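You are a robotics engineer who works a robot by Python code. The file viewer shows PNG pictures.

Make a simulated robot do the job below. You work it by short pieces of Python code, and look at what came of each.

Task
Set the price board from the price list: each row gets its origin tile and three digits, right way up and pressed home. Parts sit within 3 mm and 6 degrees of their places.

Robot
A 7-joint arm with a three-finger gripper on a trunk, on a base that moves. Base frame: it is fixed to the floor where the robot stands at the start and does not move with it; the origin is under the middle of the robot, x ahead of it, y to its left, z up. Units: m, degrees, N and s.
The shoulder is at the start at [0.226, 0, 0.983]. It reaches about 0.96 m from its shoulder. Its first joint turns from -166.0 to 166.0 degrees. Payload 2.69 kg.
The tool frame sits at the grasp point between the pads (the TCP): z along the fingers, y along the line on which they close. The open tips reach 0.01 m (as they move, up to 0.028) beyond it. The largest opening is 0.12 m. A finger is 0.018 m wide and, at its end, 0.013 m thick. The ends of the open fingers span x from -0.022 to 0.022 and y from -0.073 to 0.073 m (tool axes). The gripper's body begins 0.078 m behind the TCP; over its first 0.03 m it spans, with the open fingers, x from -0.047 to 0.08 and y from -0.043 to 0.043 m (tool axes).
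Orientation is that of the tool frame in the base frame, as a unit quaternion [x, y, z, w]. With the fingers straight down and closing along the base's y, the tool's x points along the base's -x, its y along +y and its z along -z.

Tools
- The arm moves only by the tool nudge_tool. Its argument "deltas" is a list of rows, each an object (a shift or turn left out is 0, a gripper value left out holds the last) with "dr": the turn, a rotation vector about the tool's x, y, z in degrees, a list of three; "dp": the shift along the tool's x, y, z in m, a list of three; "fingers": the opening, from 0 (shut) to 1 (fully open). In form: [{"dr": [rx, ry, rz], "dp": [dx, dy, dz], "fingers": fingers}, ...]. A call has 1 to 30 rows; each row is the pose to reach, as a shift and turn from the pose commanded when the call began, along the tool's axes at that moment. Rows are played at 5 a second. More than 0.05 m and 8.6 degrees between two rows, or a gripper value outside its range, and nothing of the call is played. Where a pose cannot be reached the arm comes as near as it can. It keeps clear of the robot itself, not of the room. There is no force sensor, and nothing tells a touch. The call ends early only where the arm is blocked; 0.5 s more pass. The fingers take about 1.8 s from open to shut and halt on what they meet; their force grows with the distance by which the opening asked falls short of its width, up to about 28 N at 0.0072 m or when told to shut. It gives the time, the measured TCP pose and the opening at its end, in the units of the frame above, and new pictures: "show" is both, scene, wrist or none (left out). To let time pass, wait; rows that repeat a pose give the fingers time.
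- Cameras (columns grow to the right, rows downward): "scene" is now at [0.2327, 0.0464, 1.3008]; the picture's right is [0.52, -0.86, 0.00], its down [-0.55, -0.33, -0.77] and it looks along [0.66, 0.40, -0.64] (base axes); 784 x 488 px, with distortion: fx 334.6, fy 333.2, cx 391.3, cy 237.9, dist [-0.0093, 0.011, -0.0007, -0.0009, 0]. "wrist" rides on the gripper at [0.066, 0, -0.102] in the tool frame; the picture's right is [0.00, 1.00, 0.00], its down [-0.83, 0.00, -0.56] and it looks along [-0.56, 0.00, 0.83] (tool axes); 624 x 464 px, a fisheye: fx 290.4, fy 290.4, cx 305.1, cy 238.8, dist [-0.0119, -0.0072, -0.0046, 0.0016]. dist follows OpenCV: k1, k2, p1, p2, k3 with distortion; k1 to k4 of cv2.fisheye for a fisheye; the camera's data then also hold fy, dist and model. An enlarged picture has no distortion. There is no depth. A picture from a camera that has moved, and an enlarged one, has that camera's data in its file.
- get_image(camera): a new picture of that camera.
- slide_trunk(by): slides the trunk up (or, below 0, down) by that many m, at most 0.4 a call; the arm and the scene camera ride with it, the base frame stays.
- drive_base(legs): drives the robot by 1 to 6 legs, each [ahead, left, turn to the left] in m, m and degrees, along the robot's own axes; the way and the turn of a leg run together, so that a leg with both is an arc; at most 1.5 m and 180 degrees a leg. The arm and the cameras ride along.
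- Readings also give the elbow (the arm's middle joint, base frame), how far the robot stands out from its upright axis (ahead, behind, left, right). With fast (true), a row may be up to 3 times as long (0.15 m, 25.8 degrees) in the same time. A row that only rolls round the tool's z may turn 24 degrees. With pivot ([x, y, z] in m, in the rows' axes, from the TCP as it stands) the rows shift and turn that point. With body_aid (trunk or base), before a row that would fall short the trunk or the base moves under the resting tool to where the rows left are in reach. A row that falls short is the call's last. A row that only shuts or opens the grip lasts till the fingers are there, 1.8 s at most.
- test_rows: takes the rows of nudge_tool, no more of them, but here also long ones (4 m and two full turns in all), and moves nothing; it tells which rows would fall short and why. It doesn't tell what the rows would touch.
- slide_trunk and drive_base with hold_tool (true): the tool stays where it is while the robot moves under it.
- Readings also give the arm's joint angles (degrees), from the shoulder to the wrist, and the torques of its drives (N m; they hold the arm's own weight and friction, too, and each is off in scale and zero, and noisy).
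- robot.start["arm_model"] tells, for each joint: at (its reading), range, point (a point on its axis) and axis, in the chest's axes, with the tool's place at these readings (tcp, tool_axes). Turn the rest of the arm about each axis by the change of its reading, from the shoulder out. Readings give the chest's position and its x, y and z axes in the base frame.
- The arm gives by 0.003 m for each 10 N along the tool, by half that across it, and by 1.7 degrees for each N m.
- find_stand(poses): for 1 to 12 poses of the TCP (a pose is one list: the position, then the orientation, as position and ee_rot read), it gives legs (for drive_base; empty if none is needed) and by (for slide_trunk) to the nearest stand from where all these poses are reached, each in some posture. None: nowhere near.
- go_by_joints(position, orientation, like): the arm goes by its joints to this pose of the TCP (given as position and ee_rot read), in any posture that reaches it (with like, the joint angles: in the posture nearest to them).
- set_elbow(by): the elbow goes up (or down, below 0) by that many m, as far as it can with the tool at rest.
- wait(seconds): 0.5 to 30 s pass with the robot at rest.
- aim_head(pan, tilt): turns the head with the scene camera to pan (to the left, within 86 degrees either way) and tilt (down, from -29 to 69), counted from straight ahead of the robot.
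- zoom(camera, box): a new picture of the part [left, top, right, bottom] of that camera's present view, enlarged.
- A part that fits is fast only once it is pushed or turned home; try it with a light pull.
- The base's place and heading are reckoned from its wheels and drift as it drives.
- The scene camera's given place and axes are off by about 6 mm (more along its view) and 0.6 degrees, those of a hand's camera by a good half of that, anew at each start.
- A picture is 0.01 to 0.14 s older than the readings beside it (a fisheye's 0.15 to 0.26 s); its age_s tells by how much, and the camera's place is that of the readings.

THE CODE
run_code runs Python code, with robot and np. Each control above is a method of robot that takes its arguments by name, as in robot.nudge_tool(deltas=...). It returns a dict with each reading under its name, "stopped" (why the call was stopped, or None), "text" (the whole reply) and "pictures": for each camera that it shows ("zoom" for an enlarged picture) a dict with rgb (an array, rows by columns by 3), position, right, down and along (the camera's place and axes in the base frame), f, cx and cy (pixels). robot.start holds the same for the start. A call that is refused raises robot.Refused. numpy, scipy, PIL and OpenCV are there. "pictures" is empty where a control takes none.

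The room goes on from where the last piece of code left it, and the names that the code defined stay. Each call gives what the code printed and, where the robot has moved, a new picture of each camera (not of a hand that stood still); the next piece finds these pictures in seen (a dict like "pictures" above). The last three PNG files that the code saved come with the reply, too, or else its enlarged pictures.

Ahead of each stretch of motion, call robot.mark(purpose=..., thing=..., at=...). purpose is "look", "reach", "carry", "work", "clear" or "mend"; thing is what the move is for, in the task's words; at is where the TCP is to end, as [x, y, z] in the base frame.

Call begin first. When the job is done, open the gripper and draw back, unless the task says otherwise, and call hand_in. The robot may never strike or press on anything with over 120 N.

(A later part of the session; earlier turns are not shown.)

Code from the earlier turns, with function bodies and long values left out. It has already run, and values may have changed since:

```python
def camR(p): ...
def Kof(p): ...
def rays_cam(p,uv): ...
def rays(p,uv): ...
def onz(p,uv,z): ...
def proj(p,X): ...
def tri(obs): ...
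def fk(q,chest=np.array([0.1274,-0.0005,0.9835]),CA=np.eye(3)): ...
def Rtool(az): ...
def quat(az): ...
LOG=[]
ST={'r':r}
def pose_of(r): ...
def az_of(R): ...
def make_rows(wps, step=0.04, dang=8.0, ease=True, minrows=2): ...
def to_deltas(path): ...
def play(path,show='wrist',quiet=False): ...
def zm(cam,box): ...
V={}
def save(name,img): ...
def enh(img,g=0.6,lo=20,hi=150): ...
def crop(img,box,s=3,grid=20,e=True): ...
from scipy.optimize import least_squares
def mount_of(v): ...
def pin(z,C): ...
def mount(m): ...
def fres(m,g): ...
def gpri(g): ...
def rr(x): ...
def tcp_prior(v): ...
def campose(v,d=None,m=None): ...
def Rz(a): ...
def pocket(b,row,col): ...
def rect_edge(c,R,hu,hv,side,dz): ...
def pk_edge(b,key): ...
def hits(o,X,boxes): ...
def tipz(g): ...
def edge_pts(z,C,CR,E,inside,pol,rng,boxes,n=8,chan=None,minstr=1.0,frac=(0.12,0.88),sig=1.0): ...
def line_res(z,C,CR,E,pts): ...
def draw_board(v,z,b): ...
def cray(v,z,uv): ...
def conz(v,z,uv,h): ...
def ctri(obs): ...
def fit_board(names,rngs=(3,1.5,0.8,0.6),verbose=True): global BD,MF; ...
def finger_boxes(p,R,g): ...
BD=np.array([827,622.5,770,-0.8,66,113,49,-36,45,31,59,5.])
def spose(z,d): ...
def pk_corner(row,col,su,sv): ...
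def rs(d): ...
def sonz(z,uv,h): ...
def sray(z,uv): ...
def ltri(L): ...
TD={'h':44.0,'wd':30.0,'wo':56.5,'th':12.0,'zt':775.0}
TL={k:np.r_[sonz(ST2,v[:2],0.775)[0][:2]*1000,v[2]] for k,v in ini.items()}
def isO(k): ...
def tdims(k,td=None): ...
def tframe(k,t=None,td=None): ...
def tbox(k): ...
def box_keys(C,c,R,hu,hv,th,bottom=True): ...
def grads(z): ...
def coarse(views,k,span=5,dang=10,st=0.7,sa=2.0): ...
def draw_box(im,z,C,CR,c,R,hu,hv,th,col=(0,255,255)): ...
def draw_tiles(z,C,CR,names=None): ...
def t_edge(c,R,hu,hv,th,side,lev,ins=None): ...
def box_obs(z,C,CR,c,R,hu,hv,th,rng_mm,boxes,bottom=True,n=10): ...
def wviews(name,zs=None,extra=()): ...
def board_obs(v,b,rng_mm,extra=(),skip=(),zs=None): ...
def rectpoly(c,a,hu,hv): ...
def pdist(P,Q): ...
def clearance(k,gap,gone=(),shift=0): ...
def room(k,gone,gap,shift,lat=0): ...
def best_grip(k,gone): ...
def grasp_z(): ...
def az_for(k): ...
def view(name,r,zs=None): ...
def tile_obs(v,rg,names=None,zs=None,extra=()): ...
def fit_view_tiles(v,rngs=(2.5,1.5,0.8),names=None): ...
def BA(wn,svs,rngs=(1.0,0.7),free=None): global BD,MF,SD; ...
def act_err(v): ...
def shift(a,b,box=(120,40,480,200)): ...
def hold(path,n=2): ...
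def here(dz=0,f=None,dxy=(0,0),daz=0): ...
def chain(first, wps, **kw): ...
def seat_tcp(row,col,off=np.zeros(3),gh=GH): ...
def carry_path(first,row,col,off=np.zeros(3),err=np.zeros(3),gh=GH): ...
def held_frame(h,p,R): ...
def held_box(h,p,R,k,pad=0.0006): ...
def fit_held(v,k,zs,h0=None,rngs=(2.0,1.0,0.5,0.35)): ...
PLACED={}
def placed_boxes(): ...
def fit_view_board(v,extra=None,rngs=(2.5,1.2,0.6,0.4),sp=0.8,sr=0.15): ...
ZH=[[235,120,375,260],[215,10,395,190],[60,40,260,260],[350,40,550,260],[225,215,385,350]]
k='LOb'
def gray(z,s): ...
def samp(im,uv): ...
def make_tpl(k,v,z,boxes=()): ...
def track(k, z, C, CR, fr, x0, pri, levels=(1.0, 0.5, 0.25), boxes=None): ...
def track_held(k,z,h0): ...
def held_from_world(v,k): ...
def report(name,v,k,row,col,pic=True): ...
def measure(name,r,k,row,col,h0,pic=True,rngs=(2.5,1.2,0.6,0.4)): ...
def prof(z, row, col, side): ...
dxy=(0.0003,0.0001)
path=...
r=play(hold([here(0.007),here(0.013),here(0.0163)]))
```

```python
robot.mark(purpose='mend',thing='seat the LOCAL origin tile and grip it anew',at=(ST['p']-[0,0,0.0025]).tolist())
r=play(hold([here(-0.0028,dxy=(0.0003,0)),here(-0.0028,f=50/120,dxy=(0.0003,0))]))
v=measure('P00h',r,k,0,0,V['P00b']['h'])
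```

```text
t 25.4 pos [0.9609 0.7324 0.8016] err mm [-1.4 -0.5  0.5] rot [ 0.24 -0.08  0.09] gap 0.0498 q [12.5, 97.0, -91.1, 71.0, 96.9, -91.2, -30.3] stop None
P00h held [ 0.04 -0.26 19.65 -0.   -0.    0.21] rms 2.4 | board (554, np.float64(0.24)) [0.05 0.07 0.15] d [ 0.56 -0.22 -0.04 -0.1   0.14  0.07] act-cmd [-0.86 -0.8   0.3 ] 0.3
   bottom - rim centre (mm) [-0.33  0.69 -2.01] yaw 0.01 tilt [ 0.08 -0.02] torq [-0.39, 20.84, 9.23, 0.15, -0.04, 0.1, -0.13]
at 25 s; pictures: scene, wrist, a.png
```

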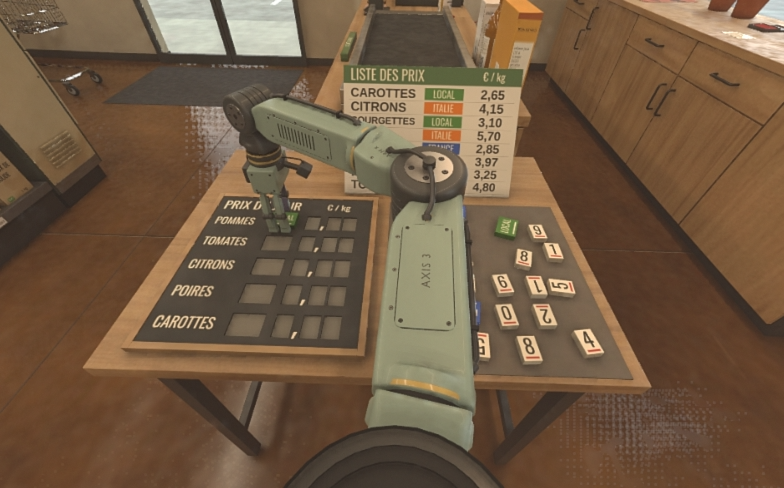

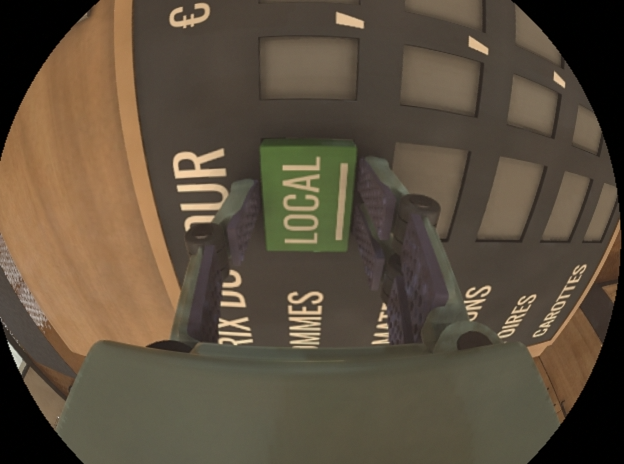

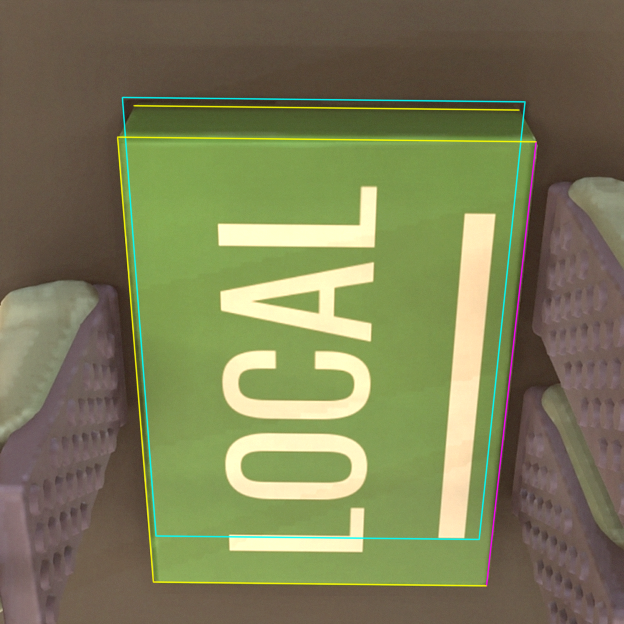

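```python
r=play([here(0.0036,dxy=(0.0003,-0.0002)),here(0.0036,f=0,dxy=(0.0003,-0.0002))],show=None)
robot.mark(purpose='work',thing='press the LOCAL origin tile home',at=(ST['p']-[0,0,0.0015]).tolist())
r=play(hold([here(-0.003),here(-0.007),here(-0.010)]))
v=measure('P00i',r,k,0,0,V['P00b']['h']+[0,0,2.5,0,0,0])
```

```text
t 26.6 pos [0.9622 0.732  0.806 ] err mm [-0.4 -0.7  1.3] rot [ 0.16 -0.16  0.09] gap 0.0438 q [12.7, 97.2, -90.8, 71.0, 97.0, -91.5, -30.3] stop None
t 27.7 pos [0.9617 0.7313 0.8052] err mm [-0.9 -1.4 10.5] rot [ 0.24 -0.25  0.09] gap 0.0438 q [12.6, 96.8, -90.7, 70.8, 96.6, -91.5, -30.5] stop None
P00i held [-1.23 -0.11 23.77  0.05 -0.01  0.22] rms 2.7 | board (561, np.float64(0.25)) [0.05 0.07 0.16] d [-0.24 -0.82 -0.91 -0.09  0.19  0.  ] act-cmd [-0.73 -2.1   9.59] 0.27
   bottom - rim centre (mm) [ 0.04  0.49 -3.24] yaw -0.03 tilt [-0.07 -0.1 ] torq [-0.92, 11.92, 3.01, 1.69, 0.15, 0.54, -0.08]
at 28 s; pictures: scene, wrist, a.png
```

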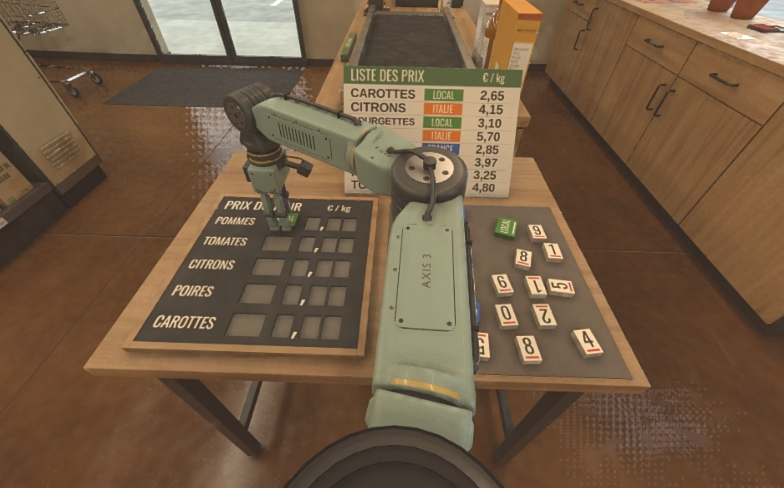

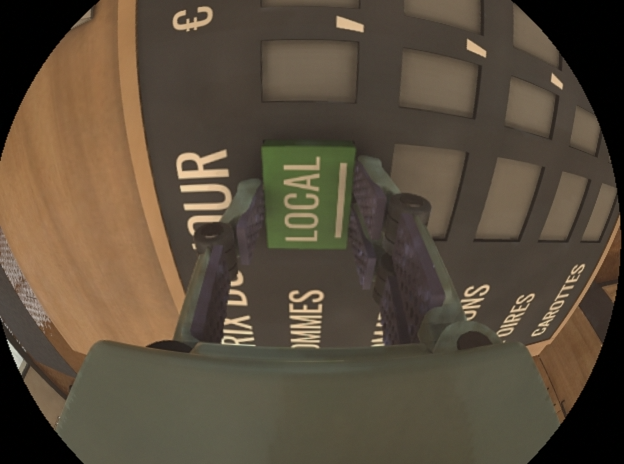

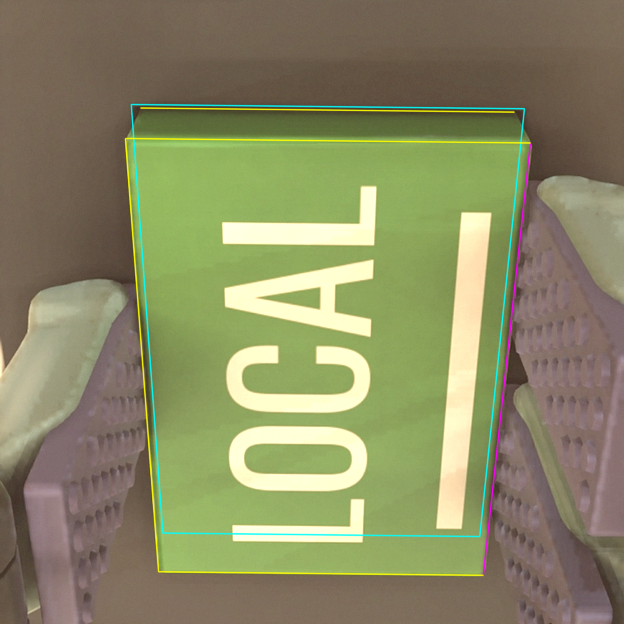

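```python
robot.mark(purpose='work',thing='light pull on the LOCAL origin tile',at=(ST['p']+[0,0,0.0096]).tolist())
r=play(hold([here(0.006),here(0.010),here(0.0122)]))
v=measure('P00j',r,k,0,0,V['P00i']['h'])
```

```text
t 28.8 pos [0.9618 0.7313 0.8052] err mm [-0.8 -1.4 -1.7] rot [ 0.16 -0.    0.09] gap 0.0438 q [12.6, 97.8, -91.5, 70.8, 97.9, -91.1, -30.5] stop None
P00j held [-1.24 -0.09 23.77  0.   -0.02  0.25] rms 2.5 | board (559, np.float64(0.25)) [0.06 0.07 0.16] d [ 0.92 -0.81 -0.6  -0.07  0.09  0.03] act-cmd [-0.63 -2.05 -2.57] 0.31
   bottom - rim centre (mm) [ 0.04  0.51 -3.2 ] yaw -0.02 tilt [ 0.09 -0.02] torq [-1.24, 23.45, 11.64, -0.67, -0.32, 1.01, -0.09]
at 29 s; pictures: scene, wrist, a.png
```

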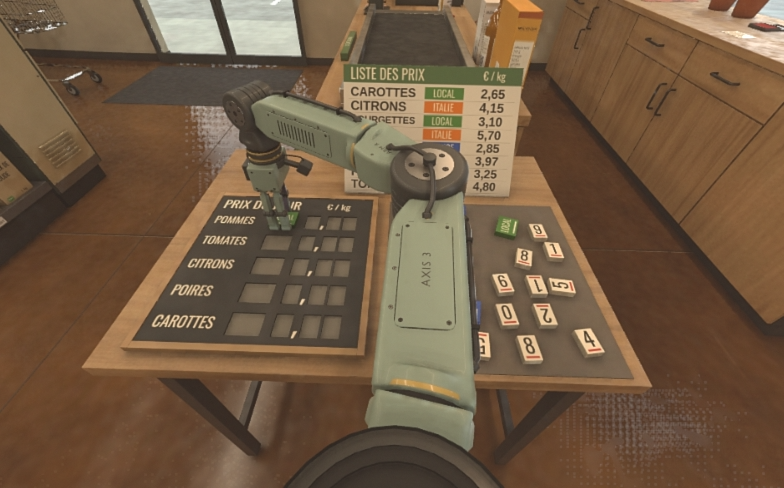

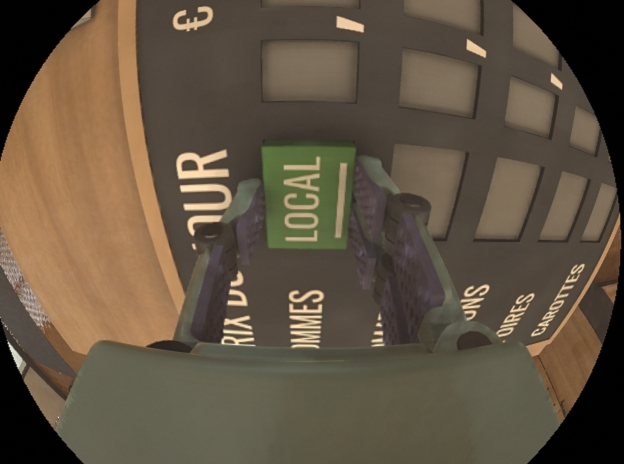

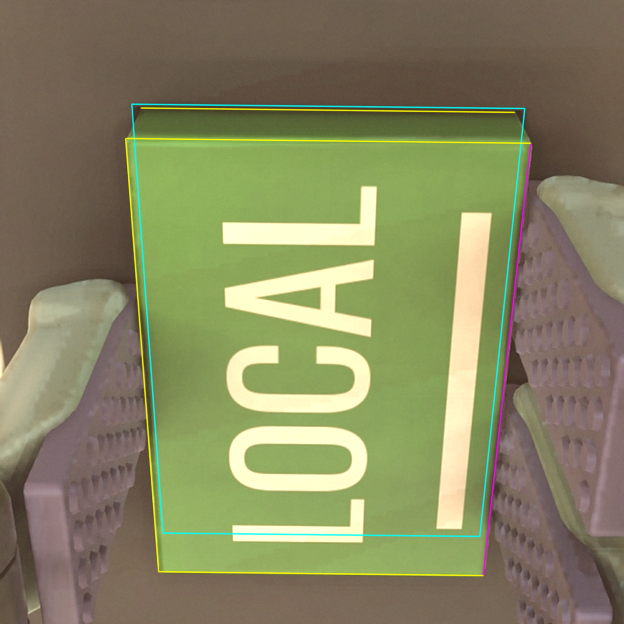

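```python
TD['wo']=57.8
HZ=0.0232            # tile top below the TCP when gripped
ZT=TD['zt']/1000
MAT=[j for j in TL if j!='LOb'];PLACED[(0,0)]='LOb'
ERR=[]               # (xy, az, actual - commanded) in free air
for nm in ('C3','P00','P00e'): ERR.append((V[nm]['cmd'][0][:2],az_of(V[nm]['cmd'][1]),act_err(V[nm])[0],act_err(V[nm])[1]))
def err_at(xy,az):
    w=np.array([1/(0.08**2+np.sum((e[0]-xy[:2])**2)+(0.1*((e[1]-az+180)%360-180)/90)**2)**2 for e in ERR]);w/=w.sum()
    return sum(a*e[2] for a,e in zip(w,ERR)),sum(a*e[3] for a,e in zip(w,ERR))
def travel(first,p1,az1,f1,rise=0.02,drop=0.02,zc=0.845):
    p0,_,az0,f0=first[-1]
    d=p1-p0;d[2]=0;L=np.linalg.norm(d);u=d/L
    za=min(p0[2]+rise,zc-0.008);zb=min(p1[2]+drop,zc-0.008);big=abs(az1-az0)>60
    a=np.r_[p0[:2],za];b=np.r_[p1[:2],zb];e=min(0.04,L/4)
    m1=np.r_[(p0+u*e)[:2],zc-0.002];m2=np.r_[(p1-u*e)[:2],zc];q=e/L
    wps=[(a,az0,f0),(m1,az0+(az1-az0)*q,f0+(f1-f0)*q),(m2,az0+(az1-az0)*(1-q),f1),(b,az1,f1),(p1,az1,f1)]
    return chain(first,wps,step=0.04,dang=8.2)
ZP=[[230,105,380,255]]+ZH[1:]
def fit_pick(v,k):
    near=[j for j in v['mat'] if np.linalg.norm(TL[j][:2]-TL[k][:2])<150 and j not in('LOa','ITa')]
    T0={j:TL[j].copy() for j in near}
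    for rg in (3,1.8,1.0,0.6,0.4):
        O=tile_obs(v,rg,near);ns=[j for j in near if any(o[0]==j for o in O)]
        def res(x):
            C,CR,_,_=campose(v,x[:6]);T=dict(zip(ns,x[6:].reshape(-1,3)))
            fr={j:tframe(j,T[j])+tdims(j) for j in ns}
            return np.concatenate([x[:3]/0.8,x[3:6]/0.15]+[(T[j]-T0[j])/(0.5 if j!=k else 0.8) for j in ns]+[line_res(z,C,CR,t_edge(*fr[j],o[0],o[1]),o[3])/2 for j,z,o in O])
        s=least_squares(res,np.r_[v['d'],np.concatenate([TL[j] for j in ns])],loss='soft_l1',f_scale=0.5,max_nfev=10)
        v['d']=s.x[:6].copy()
        for j,t in zip(ns,s.x[6:].reshape(-1,3)): TL[j]=t.copy()
    Ok=[o for o in O if o[0]==k];C,CR,_,_=campose(v)
    rs=np.concatenate([line_res(z,C,CR,t_edge(*tframe(k),*tdims(k),o[0],o[1]),o[3]) for _,z,o in Ok])
    print(k,TL[k].round(2),'moved',(TL[k]-T0[k]).round(2),'pts',len(rs),'mad',np.median(np.abs(rs)).round(2),'tiles',len(ns),'d',v['d'].round(2),'act-cmd',(act_err(v)[0]*1000).round(2),round(act_err(v)[1],2))
def label(k): return {'LO':'LOCAL origin tile','FR':'FRANCE origin tile','IT':'ITALIE origin tile'}[k[:2]] if isO(k) else 'digit %s'%k[0]
ROWN=['POMMES','TOMATES','CITRONS','POIRES','CAROTTES']
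def run(path,**kw):
    t=robot.test_rows(deltas=to_deltas(path[-30:]))['text']
    if 'every row is in reach' not in t: print(t);raise RuntimeError('reach')
    if len(path)>30:
        n=len(path)-30;play(path[:n],show=None,quiet=True);path=path[n:]
    return play(path,**kw)
def release_and_reach(k,gap=52,prev=None):
    az=az_for(k);g=np.r_[TL[k][:2]/1000,ZT+HZ];e,ea=err_at(g,az)
    if prev:
        robot.mark(purpose='clear',thing=label(prev),at=(ST['p']+[0,0,0.02]).tolist())
        play([here(f=50/120)],show=None,quiet=True)
    robot.mark(purpose='reach',thing=label(k),at=g.tolist())
    path=hold(travel([here()],g-e+[0,0,0.013],az-ea,gap/120)[1:])
    r=run(path)
    v=view('K'+k,r,ZP);v['zt']=v['z'];v['mat']=list(MAT)
    fit_pick(v,k);make_tpl(k,v,v['z'][0])
    ERR.append((v['cmd'][0][:2],ST['az'],*act_err(v)))
    print('in tool frame',held_from_world(v,k).round(2),'room',np.round(room(k,[j for j in TL if j not in MAT],r['finger_gap']*1000,0),1))
    C,CR,p,R=campose(v);save('a.png',draw_tiles(v['z'][0],C,CR,MAT))
    return v
v=release_and_reach('3b',prev='LOb')
```

```text
t 32.3 pos [0.6645 0.4552 0.8093] err mm [-2.3  0.8  0.7] rot [-0.08 -0.08 -0.24] gap 0.0515 q [79.0, 94.8, -78.1, 144.7, 102.4, -93.1, -28.3] stop None
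3b [667.03 453.71   5.64] moved [-0.16 -0.03  0.03] pts 163 mad 0.16 tiles 7 d [ 0.47 -0.35 -1.38 -0.1  -0.05  0.08] act-cmd [-2.61  1.03 -0.59] 0.03
in tool frame [ 1.8  -2.65 34.41 -0.03 -0.27 -0.42] room [ 6.2  3.8 25.   3.8]
at 32 s; pictures: scene, wrist, a.png
```

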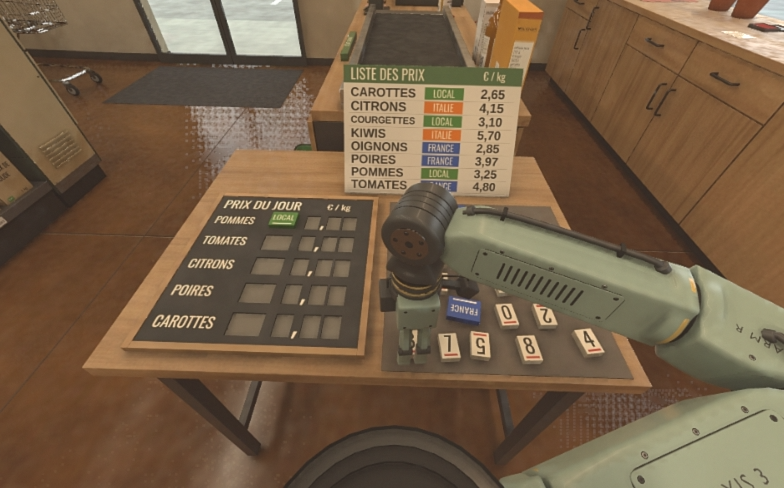

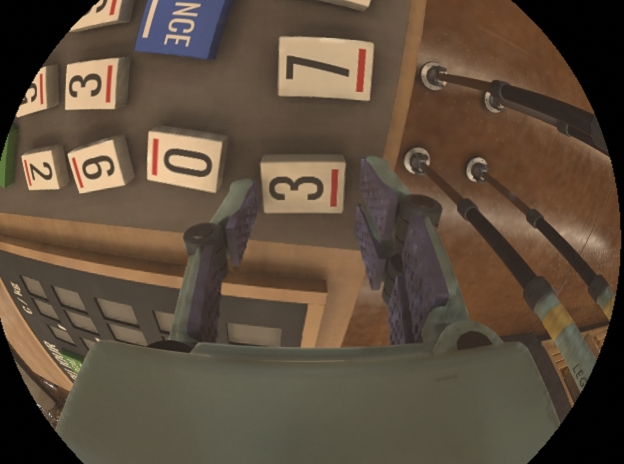

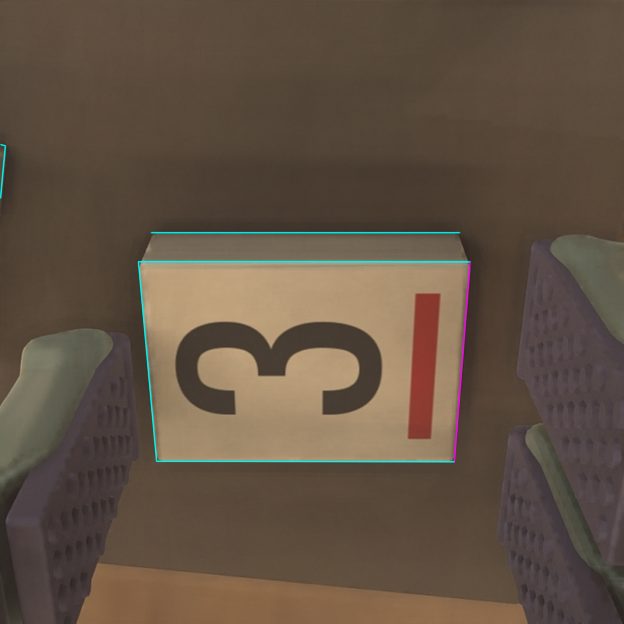

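```python
HOV=0.004
def grasp_and_carry(k,row,col,shift=0.0):
    v=V['K'+k];_,_,p,R=campose(v);g=np.r_[TL[k][:2]/1000,ZT+HZ]+Rz(TL[k][2])[:,0]*shift/1000
    d=g-p;daz=(az_for(k)-az_of(R)+180)%360-180
    robot.mark(purpose='reach',thing=label(k),at=g.tolist())
    path=[here(d[2]*0.25,dxy=d[:2],daz=daz),here(d[2]*0.75,dxy=d[:2],daz=daz),here(d[2],dxy=d[:2],daz=daz),here(d[2],f=0,dxy=d[:2],daz=daz)]
    r=play(path,show=None)
    if not 0.0425<r['finger_gap']<0.0452: raise RuntimeError('grip')
    MAT.remove(k)
    return carry(k,row,col)
def carry(k,row,col):
    c,a,_,_=pocket(BD,row,col);az=270+a;e,ea=err_at(c,az)
    p1=c+[0,0,HZ+0.0129+HOV]
    robot.mark(purpose='carry',thing='%s to the %s row'%(label(k),ROWN[row]),at=(p1-[0,0,HOV+0.0033]).tolist())
    r=run(hold(travel([here()],p1-e,az-ea,0,zc=0.85)[1:]))
    v=measure('H'+k,r,k,row,col,[0,0,HZ*1000,0,0,0],rngs=(3.5,2.0,1.0,0.6,0.4))
    ERR.append((v['cmd'][0][:2],ST['az'],*act_err(v)))
    return v
v=grasp_and_carry('3b',0,1)
```

```text
t 34.2 pos [0.6675 0.4513 0.7973] err mm [-2.1 -1.4 -0.1] rot [-0.25  0.07 -0.09] gap 0.0437 q [79.3, 93.8, -80.2, 144.4, 100.2, -92.8, -29.6] stop None
t 36.9 pos [0.9614 0.6692 0.8134] err mm [0.7 0.4 2.8] rot [-0.16  0.    0.21] gap 0.0437 q [21.2, 97.4, -89.6, 77.2, 97.0, -92.2, -32.6] stop None
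H3b held [-2.23 -0.02 23.26  0.25 -0.34  0.33] rms 3.2 | board (710, np.float64(0.21)) [0.04 0.08 0.15] d [ 0.8  -0.41 -0.88 -0.09  0.18  0.08] act-cmd [1.95 0.38 0.98] 0.42
   bottom - rim centre (mm) [1.81 3.73 4.6 ] yaw -0.2 tilt [-0.11 -0.05] torq [-0.44, 19.47, 9.59, -0.09, 0.06, -0.01, -0.17]
at 37 s; pictures: scene, wrist, a.png
```

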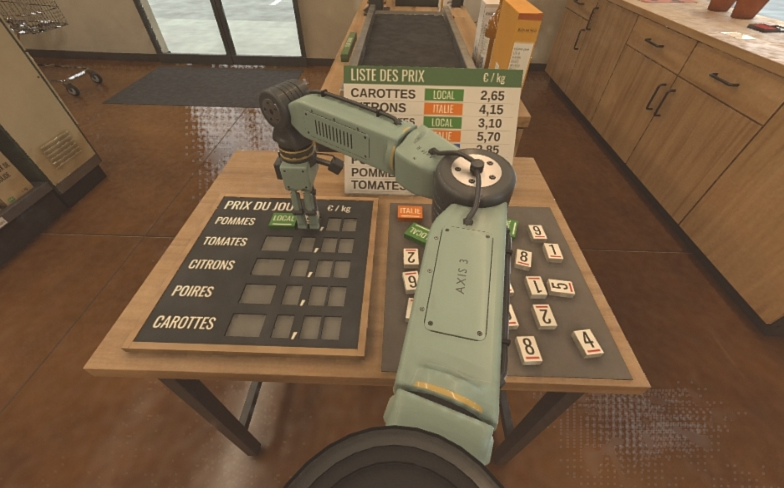

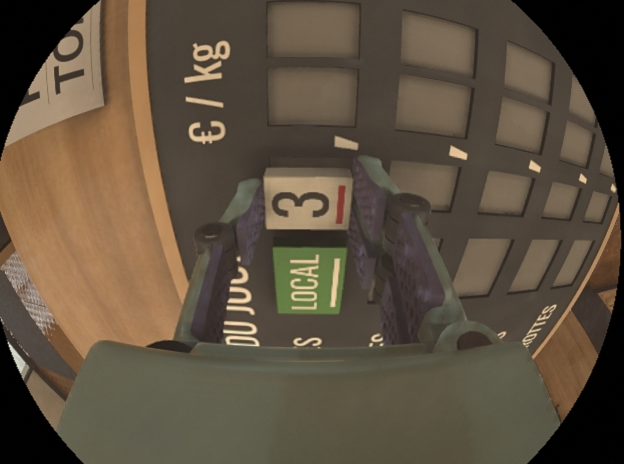

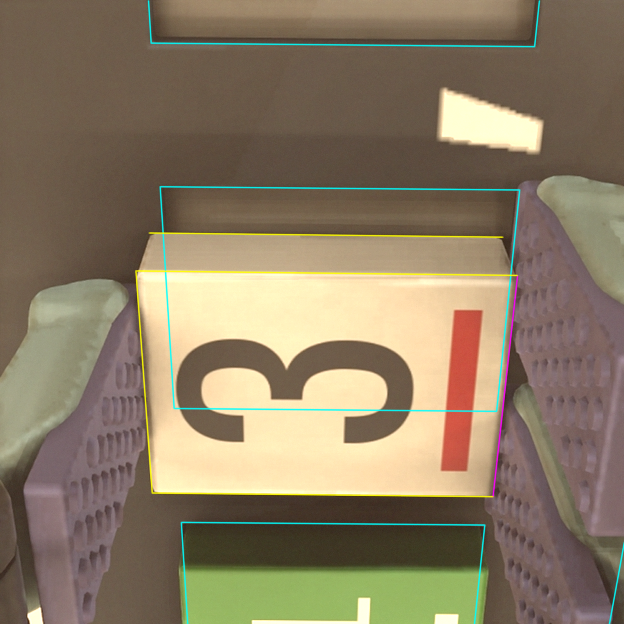

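```python
BIAS=np.array([0.0,0.0001])
def step_to(k,row,col,v,zrel,name,n=2,gain=1.0):
    o=v['off'];dxy=-(o[:2]-BIAS)*gain;daz=-v['yaw'];dz=zrel-o[2]
    if zrel<0:
        up=max(o[2]-0.001,0)
        path=[here(-up*0.5,dxy=dxy,daz=daz),here(dz*0.6,dxy=dxy,daz=daz),here(dz,dxy=dxy,daz=daz)]
    else: path=[here(dz*0.5,dxy=dxy*0.8,daz=daz),here(dz,dxy=dxy,daz=daz)]
    r=play(hold(path,n))
    return measure(name,r,k,row,col,v['h'])
v=step_to('3b',0,1,v,0.002,'H3b2')
```

```text
t 37.8 pos [0.9592 0.6651 0.8094] err mm [ 0.3 -0.1  1.4] rot [-0.08  0.08  0.01] gap 0.0437 q [22.2, 97.2, -89.5, 78.7, 96.9, -92.1, -32.1] stop None
H3b2 held [-2.24 -0.03 23.29  0.28 -0.57  0.38] rms 3.5 | board (737, np.float64(0.2)) [0.04 0.07 0.12] d [-0.2  -1.68 -0.33 -0.04  0.06  0.1 ] act-cmd [-0.58 -0.81  1.25] 0.21
   bottom - rim centre (mm) [-2.49 -0.95  2.25] yaw -0.25 tilt [-0.18 -0.4 ] torq [-0.63, 19.71, 9.57, 0.0, -0.01, 0.07, -0.14]
at 38 s; pictures: scene, wrist, a.png
```

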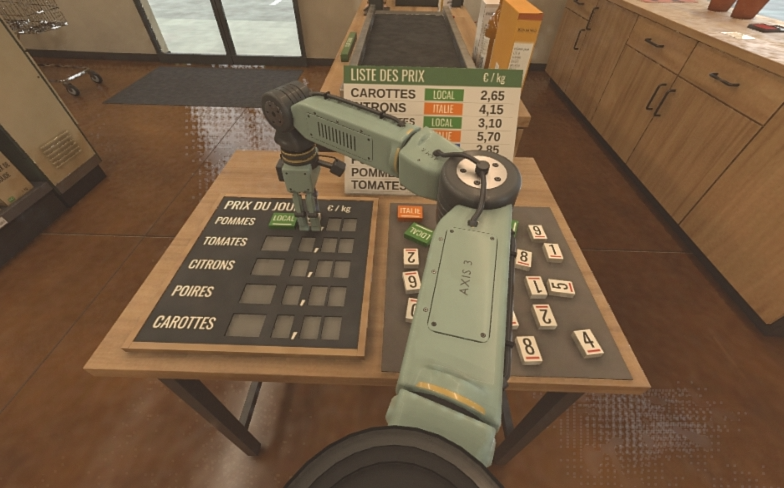

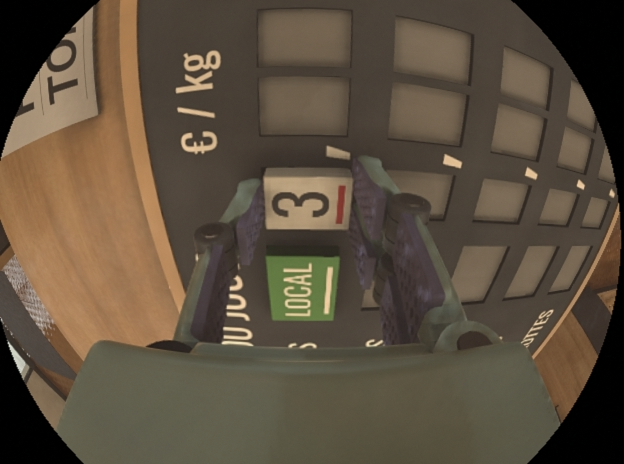

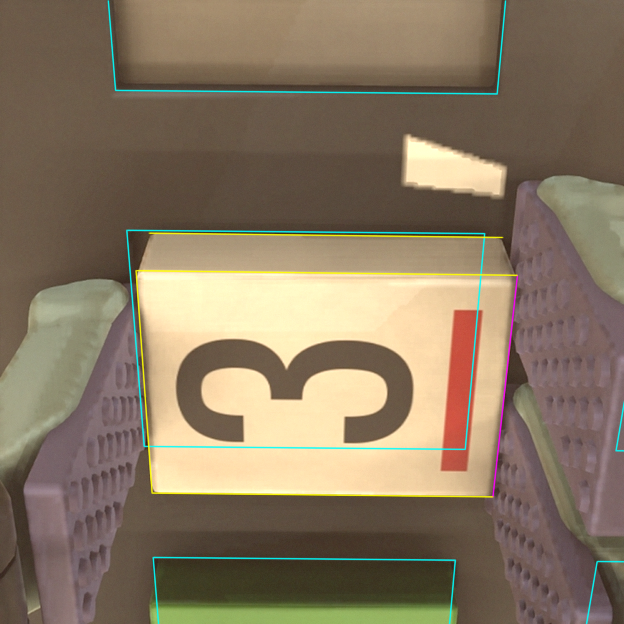

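```python
def rewait(s=0.5):
    r=robot.wait(seconds=s);r['pictures']=robot.get_image(camera='wrist')['pictures'];ST['r']=r
    print('t',r['t'],'err mm',((np.array(r['position'])-ST['p'])*1000).round(1),r['joint angles'],r['chest position']);return r
v=measure('H3b3',rewait(0.5),'3b',0,1,v['h'])
for t,p,az,f,rr_ in LOG[-16:]: print(t,((np.array(rr_['position'])-p)*1000).round(1),rr_['chest position'],rr_['robot x, y, heading'])
```

```text
t 38.3 err mm [ 0.4 -0.1  1.4] [22.2, 97.2, -89.5, 78.7, 96.9, -92.1, -32.1] [0.2872, 0.4843, 0.9847]
H3b3 held [-2.22 -0.03 23.26  0.26 -0.41  0.36] rms 3.4 | board (741, np.float64(0.2)) [0.04 0.07 0.12] d [-0.16 -1.79 -0.38 -0.06  0.1   0.1 ] act-cmd [-0.49 -0.88  1.2 ] 0.21
   bottom - rim centre (mm) [-2.43 -1.07  2.23] yaw -0.23 tilt [-0.12 -0.22] torq [-0.37, 19.87, 9.66, 0.2, -0.02, 0.1, -0.12]
17.7 [-0.2  0.6  1.3] [0.2865, 0.4845, 0.9844] [0.1653, 0.4836, 0.1]
19.0 [-1.3 -0.6  3.4] [0.2862, 0.4843, 0.9845] [0.1654, 0.4836, -0.0]
19.9 [-1.3 -0.6  7.3] [0.2869, 0.4841, 0.9851] [0.1653, 0.4836, -0.0]
20.8 [-0.3 -0.8  0. ] [0.2881, 0.4848, 0.9854] [0.1653, 0.4836, 0.1]
21.5 [ 0.1 -1.2  0.7] [0.2877, 0.4837, 0.9822] [0.1653, 0.4836, -0.0]
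23.2 [ 0.1 -0.9 14.4] [0.2855, 0.4828, 0.9823] [0.1653, 0.4836, -0.0]
24.3 [-1.   0.3  0. ] [0.2864, 0.4841, 0.9826] [0.1653, 0.4836, 0.1]
25.4 [-1.4 -0.5  0.5] [0.2863, 0.4841, 0.9827] [0.1653, 0.4836, 0.1]
26.6 [-0.4 -0.7  1.3] [0.2863, 0.4841, 0.9827] [0.1653, 0.4836, 0.1]
27.7 [-0.9 -1.4 10.5] [0.2851, 0.4833, 0.9828] [0.1653, 0.4836, -0.0]
28.8 [-0.8 -1.4 -1.7] [0.2877, 0.4835, 0.9809] [0.1653, 0.4836, 0.1]
29.4 [-0.   0.1  1. ] [0.2876, 0.4837, 0.9812] [0.1654, 0.4837, 0.1]
32.3 [-2.3  0.8  0.7] [0.2875, 0.4836, 0.9814] [0.1653, 0.4836, 0.1]
34.2 [-2.1 -1.4 -0.1] [0.2875, 0.4836, 0.9814] [0.1653, 0.4836, 0.1]
36.9 [0.7 0.4 2.8] [0.2872, 0.4843, 0.9848] [0.1653, 0.4836, 0.1]
37.8 [ 0.3 -0.1  1.4] [0.2872, 0.4843, 0.9847] [0.1653, 0.4836, 0.1]
at 38 s; pictures: scene, wrist, a.png
```

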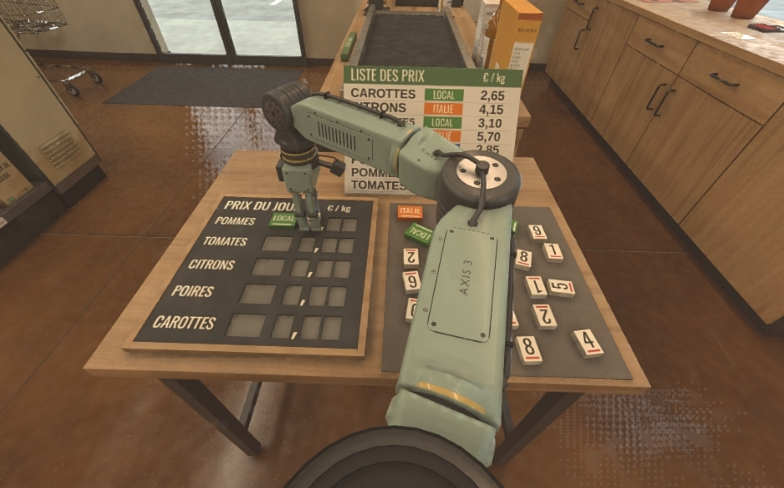

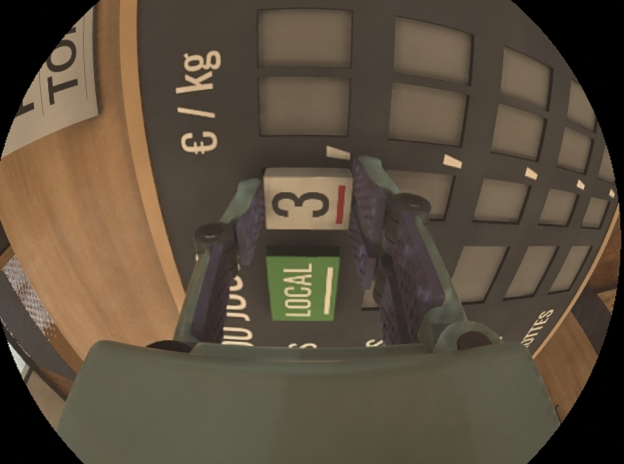

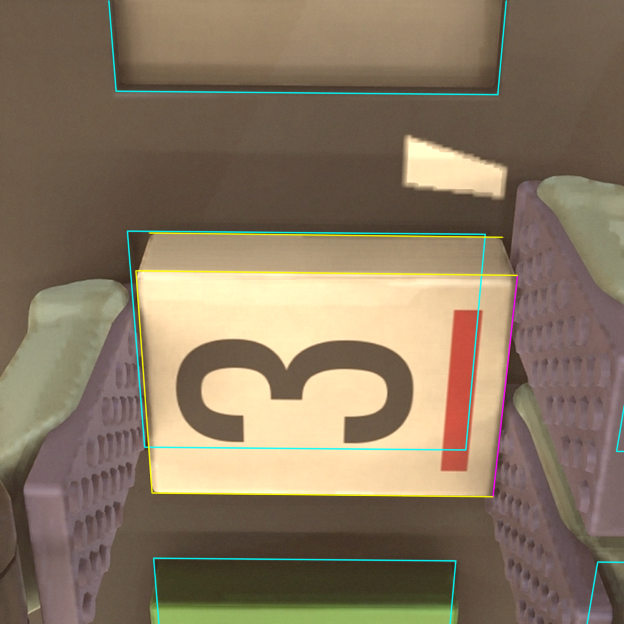

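```python
ERR.pop();ERR.append((v['cmd'][0][:2],ST['az'],*act_err(v)))
def insert(k,row,col,v,name,zrel=-0.003):
    o=v['off'];dxy=-(o[:2]-BIAS);daz=-v['yaw'];dz=zrel-o[2];up=max(o[2]-0.0015,0)
    path=[here(-up*0.4,dxy=dxy,daz=daz),here(-up,dxy=dxy,daz=daz),here((dz-up)/2,dxy=dxy,daz=daz),here(dz,dxy=dxy,daz=daz)]
    r=play(hold(path,1))
    return measure(name,r,k,row,col,v['h'])
v=insert('3b',0,1,v,'I3b')
```

```text
t 39.5 pos [0.9595 0.6662 0.8052] err mm [-1.8 -0.1  2.4] rot [-0.08  0.08 -0.22] gap 0.0437 q [21.9, 97.5, -90.6, 77.9, 97.5, -91.2, -32.6] stop None
I3b held [-2.22 -0.03 23.26  0.27 -0.36  0.33] rms 3.0 | board (701, np.float64(0.2)) [0.04 0.07 0.13] d [ 0.81 -0.72  0.48 -0.06 -0.04  0.02] act-cmd [-0.7  -0.87  2.33] -0.01
   bottom - rim centre (mm) [-0.16  0.11 -1.88] yaw -0.2 tilt [-0.21 -0.2 ] torq [0.27, 18.61, 8.18, 0.09, -0.16, -0.23, -0.17]
at 40 s; pictures: scene, wrist, a.png
```

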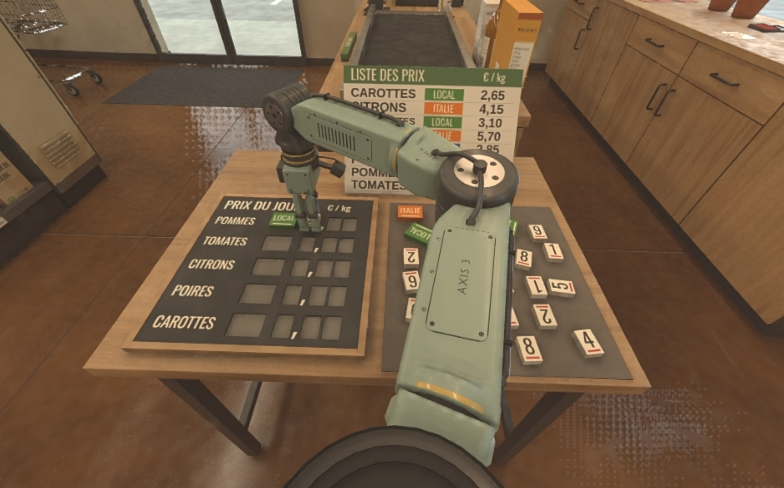

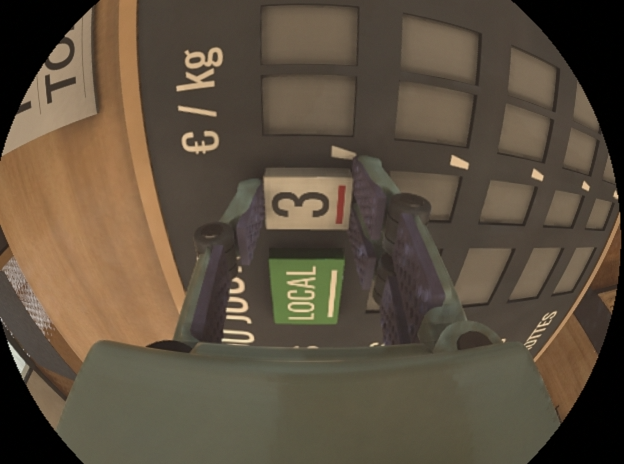

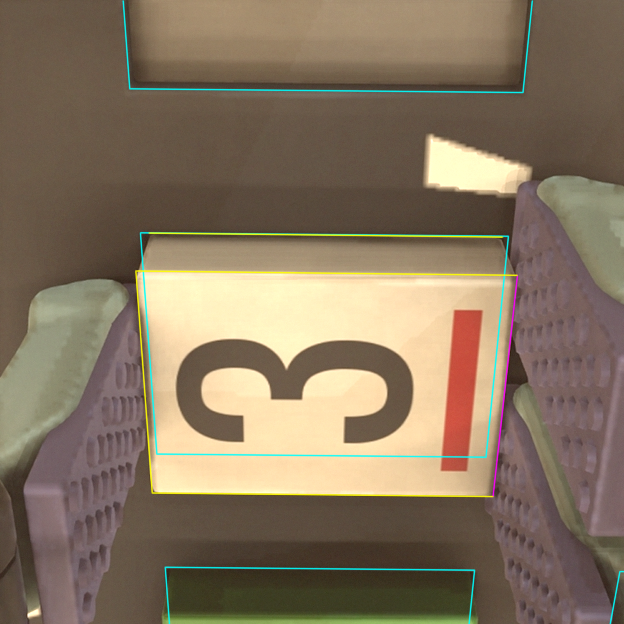

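```python
def press_pull(k,row,col,v,name,zrel=-0.003):
    # the present aim puts the tile's bottom at zrel; home is 3.2 mm under the rim
    home=-0.0032-zrel
    robot.mark(purpose='work',thing='press the %s home, then a light pull'%label(k),at=(ST['p']+[0,0,home]).tolist())
    path=[here(home-0.0045),here(home-0.009),here(home-0.009),here(home-0.003),here(home+0.001),here(home+0.0027)]
    r=play(hold(path,1))
    return measure(name,r,k,row,col,v['h'],rngs=(1.5,0.8,0.4))
v=press_pull('3b',0,1,v,'Q3b')
```

```text
t 41.0 pos [0.9595 0.6663 0.8052] err mm [-1.8 -0.  -0.1] rot [-0.16  0.   -0.22] gap 0.0437 q [21.9, 97.2, -90.2, 78.0, 97.0, -91.4, -32.4] stop None
Q3b held [-2.2  -0.05 23.14  0.02 -0.35  0.33] rms 3.0 | board (689, np.float64(0.21)) [0.04 0.07 0.13] d [ 1.03 -0.86 -0.53 -0.05  0.17  0.03] act-cmd [-0.47 -0.92 -1.22] -0.01
   bottom - rim centre (mm) [-0.05  0.   -2.8 ] yaw -0.19 tilt [ 0.16 -0.13] torq [-0.14, 20.5, 10.32, 0.19, -0.12, 0.09, -0.11]
at 41 s; pictures: scene, wrist, a.png
```

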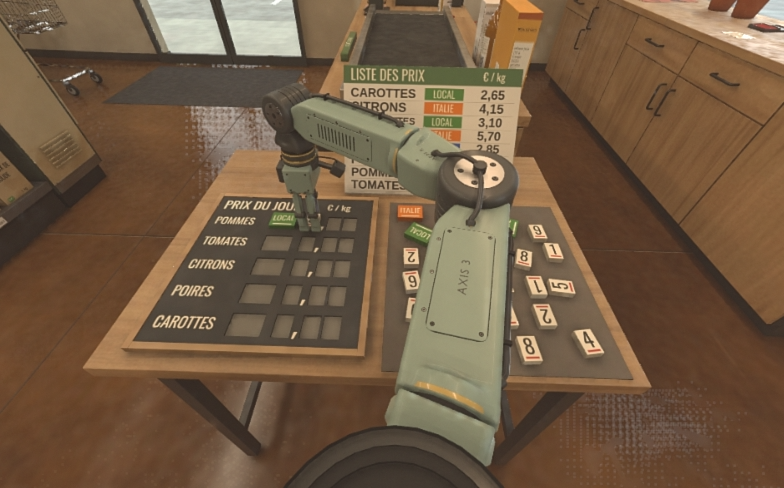

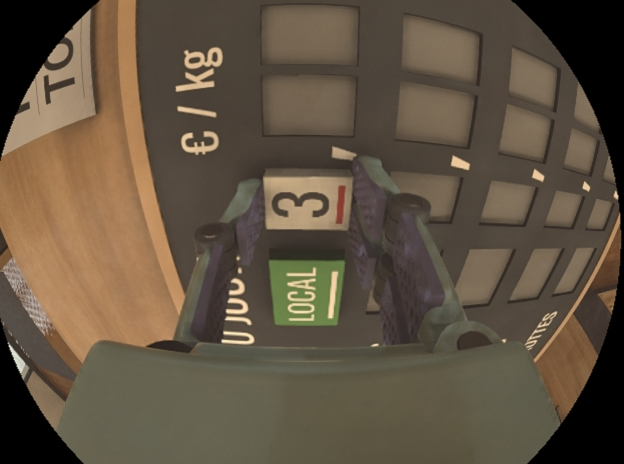

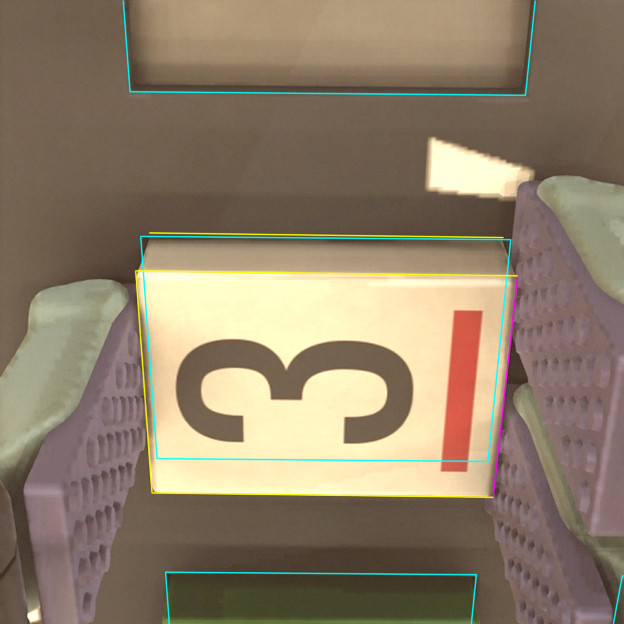

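```python
def sm(u): u=np.clip(u,0,1);return u*u*(3-2*u)
def trap(u,r):
    u=np.clip(u,0,1);vm=1/(1-r)
    return np.where(u<r,vm*u*u/(2*r),np.where(u>1-r,1-vm*(1-u)**2/(2*r),vm*(u-r/2)))
def travel(first,p1,az1,f1,zc=0.845):
    p0,_,az0,f0=first[-1]
    for N in range(8,60):
        t=np.arange(0,N+1.);u=(t-0.9)/(N-2.9);s=sm(u);sa=trap(u,min(0.45,2.2/(N-2.9)))
        z=zc-(zc-p0[2])*(1-sm(t/2.8))-(zc-p1[2])*sm((t-(N-4))/4)
        P=np.c_[p0[:2]+np.outer(s,p1[:2]-p0[:2]),z];A=az0+(az1-az0)*sa
        if np.linalg.norm(np.diff(P,axis=0),axis=1).max()<=0.048 and np.abs(np.diff(A)).max()<=8.45: break
    Fg=f0+(f1-f0)*sm((t-1)/3)
    return first+[(P[i],Rtool(A[i]),float(A[i]),float(Fg[i])) for i in range(1,N+1)]
def press_pull(k,row,col,v,name,zrel=-0.003):
    home=-0.003-zrel
    robot.mark(purpose='work',thing='press the %s home, then a light pull'%label(k),at=(ST['p']+[0,0,home]).tolist())
    path=[here(home-0.0045),here(home-0.009),here(home-0.009),here(home-0.003),here(home+0.0015),here(home+0.0033)]
    r=play(hold(path,1))
    return measure(name,r,k,row,col,v['h'],rngs=(1.5,0.8,0.4))
BIAS=np.array([0.0,0.0])
PLACED[(0,1)]='3b'
ERR[:]=[e for e in ERR if e[0][0]>0.7]
v=release_and_reach('2b',prev='3b')
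```

```text
t 47.6 pos [0.7238 0.2132 0.8101] err mm [-1.3  0.8  2. ] rot [-0.16 -0.16  0.02] gap 0.0515 q [98.5, 105.1, -89.8, 117.0, 103.4, -83.4, 107.0] stop None
2b [725.46 212.18 181.37] moved [-0.11  0.11 -0.07] pts 163 mad 0.29 tiles 10 d [ 0.53 -0.09 -1.14  0.13 -0.13  0.05] act-cmd [-0.27  0.39  0.53] 0.21
in tool frame [-0.57  0.48 35.02  0.27  0.07 -0.22] room [23.9  3.8  4.7  3.8]
at 48 s; pictures: scene, wrist, a.png
```

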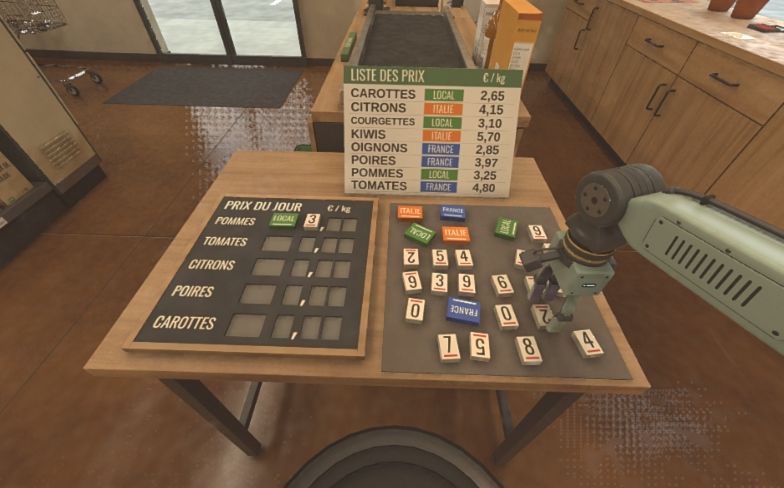

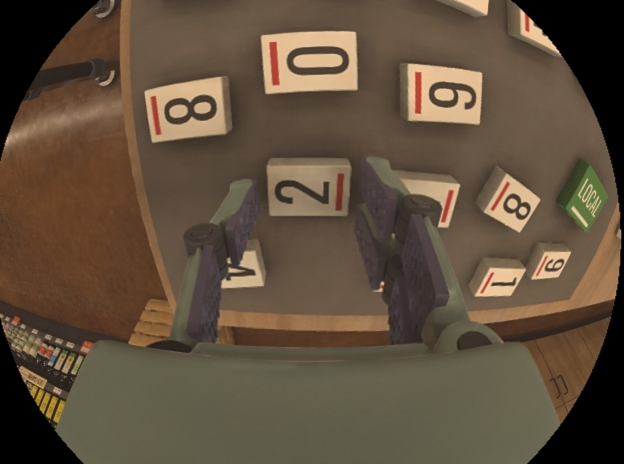

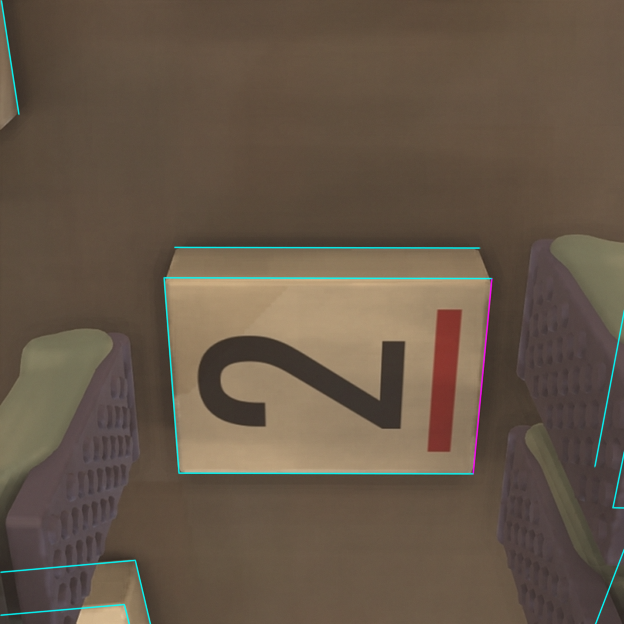

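```python
v=grasp_and_carry('2b',0,2)
```

```text
t 49.8 pos [0.7238 0.2127 0.7971] err mm [-1.9  0.9  0.8] rot [-0.16 -0.16 -0.19] gap 0.0441 q [98.4, 104.1, -91.1, 117.2, 101.9, -82.6, 107.1] stop None
t 55.7 pos [0.9601 0.6217 0.8108] err mm [-0.1  1.1  0.8] rot [ 0.08 -0.24 -0.  ] gap 0.0441 q [27.9, 96.2, -87.8, 81.6, 95.7, -92.9, -34.5] stop None
H2b held [ 0.73  0.03 22.38  0.5   0.16  0.28] rms 4.2 | board (557, np.float64(0.15)) [0.05 0.1  0.18] d [ 0.26 -1.3  -0.58 -0.03  0.11  0.09] act-cmd [0.16 0.11 0.01] 0.21
   bottom - rim centre (mm) [0.59 0.34 3.88] yaw -0.3 tilt [-0.61  0.14] torq [-0.93, 18.89, 9.76, 0.25, -0.1, 0.15, -0.08]
at 56 s; pictures: scene, wrist, a.png
```

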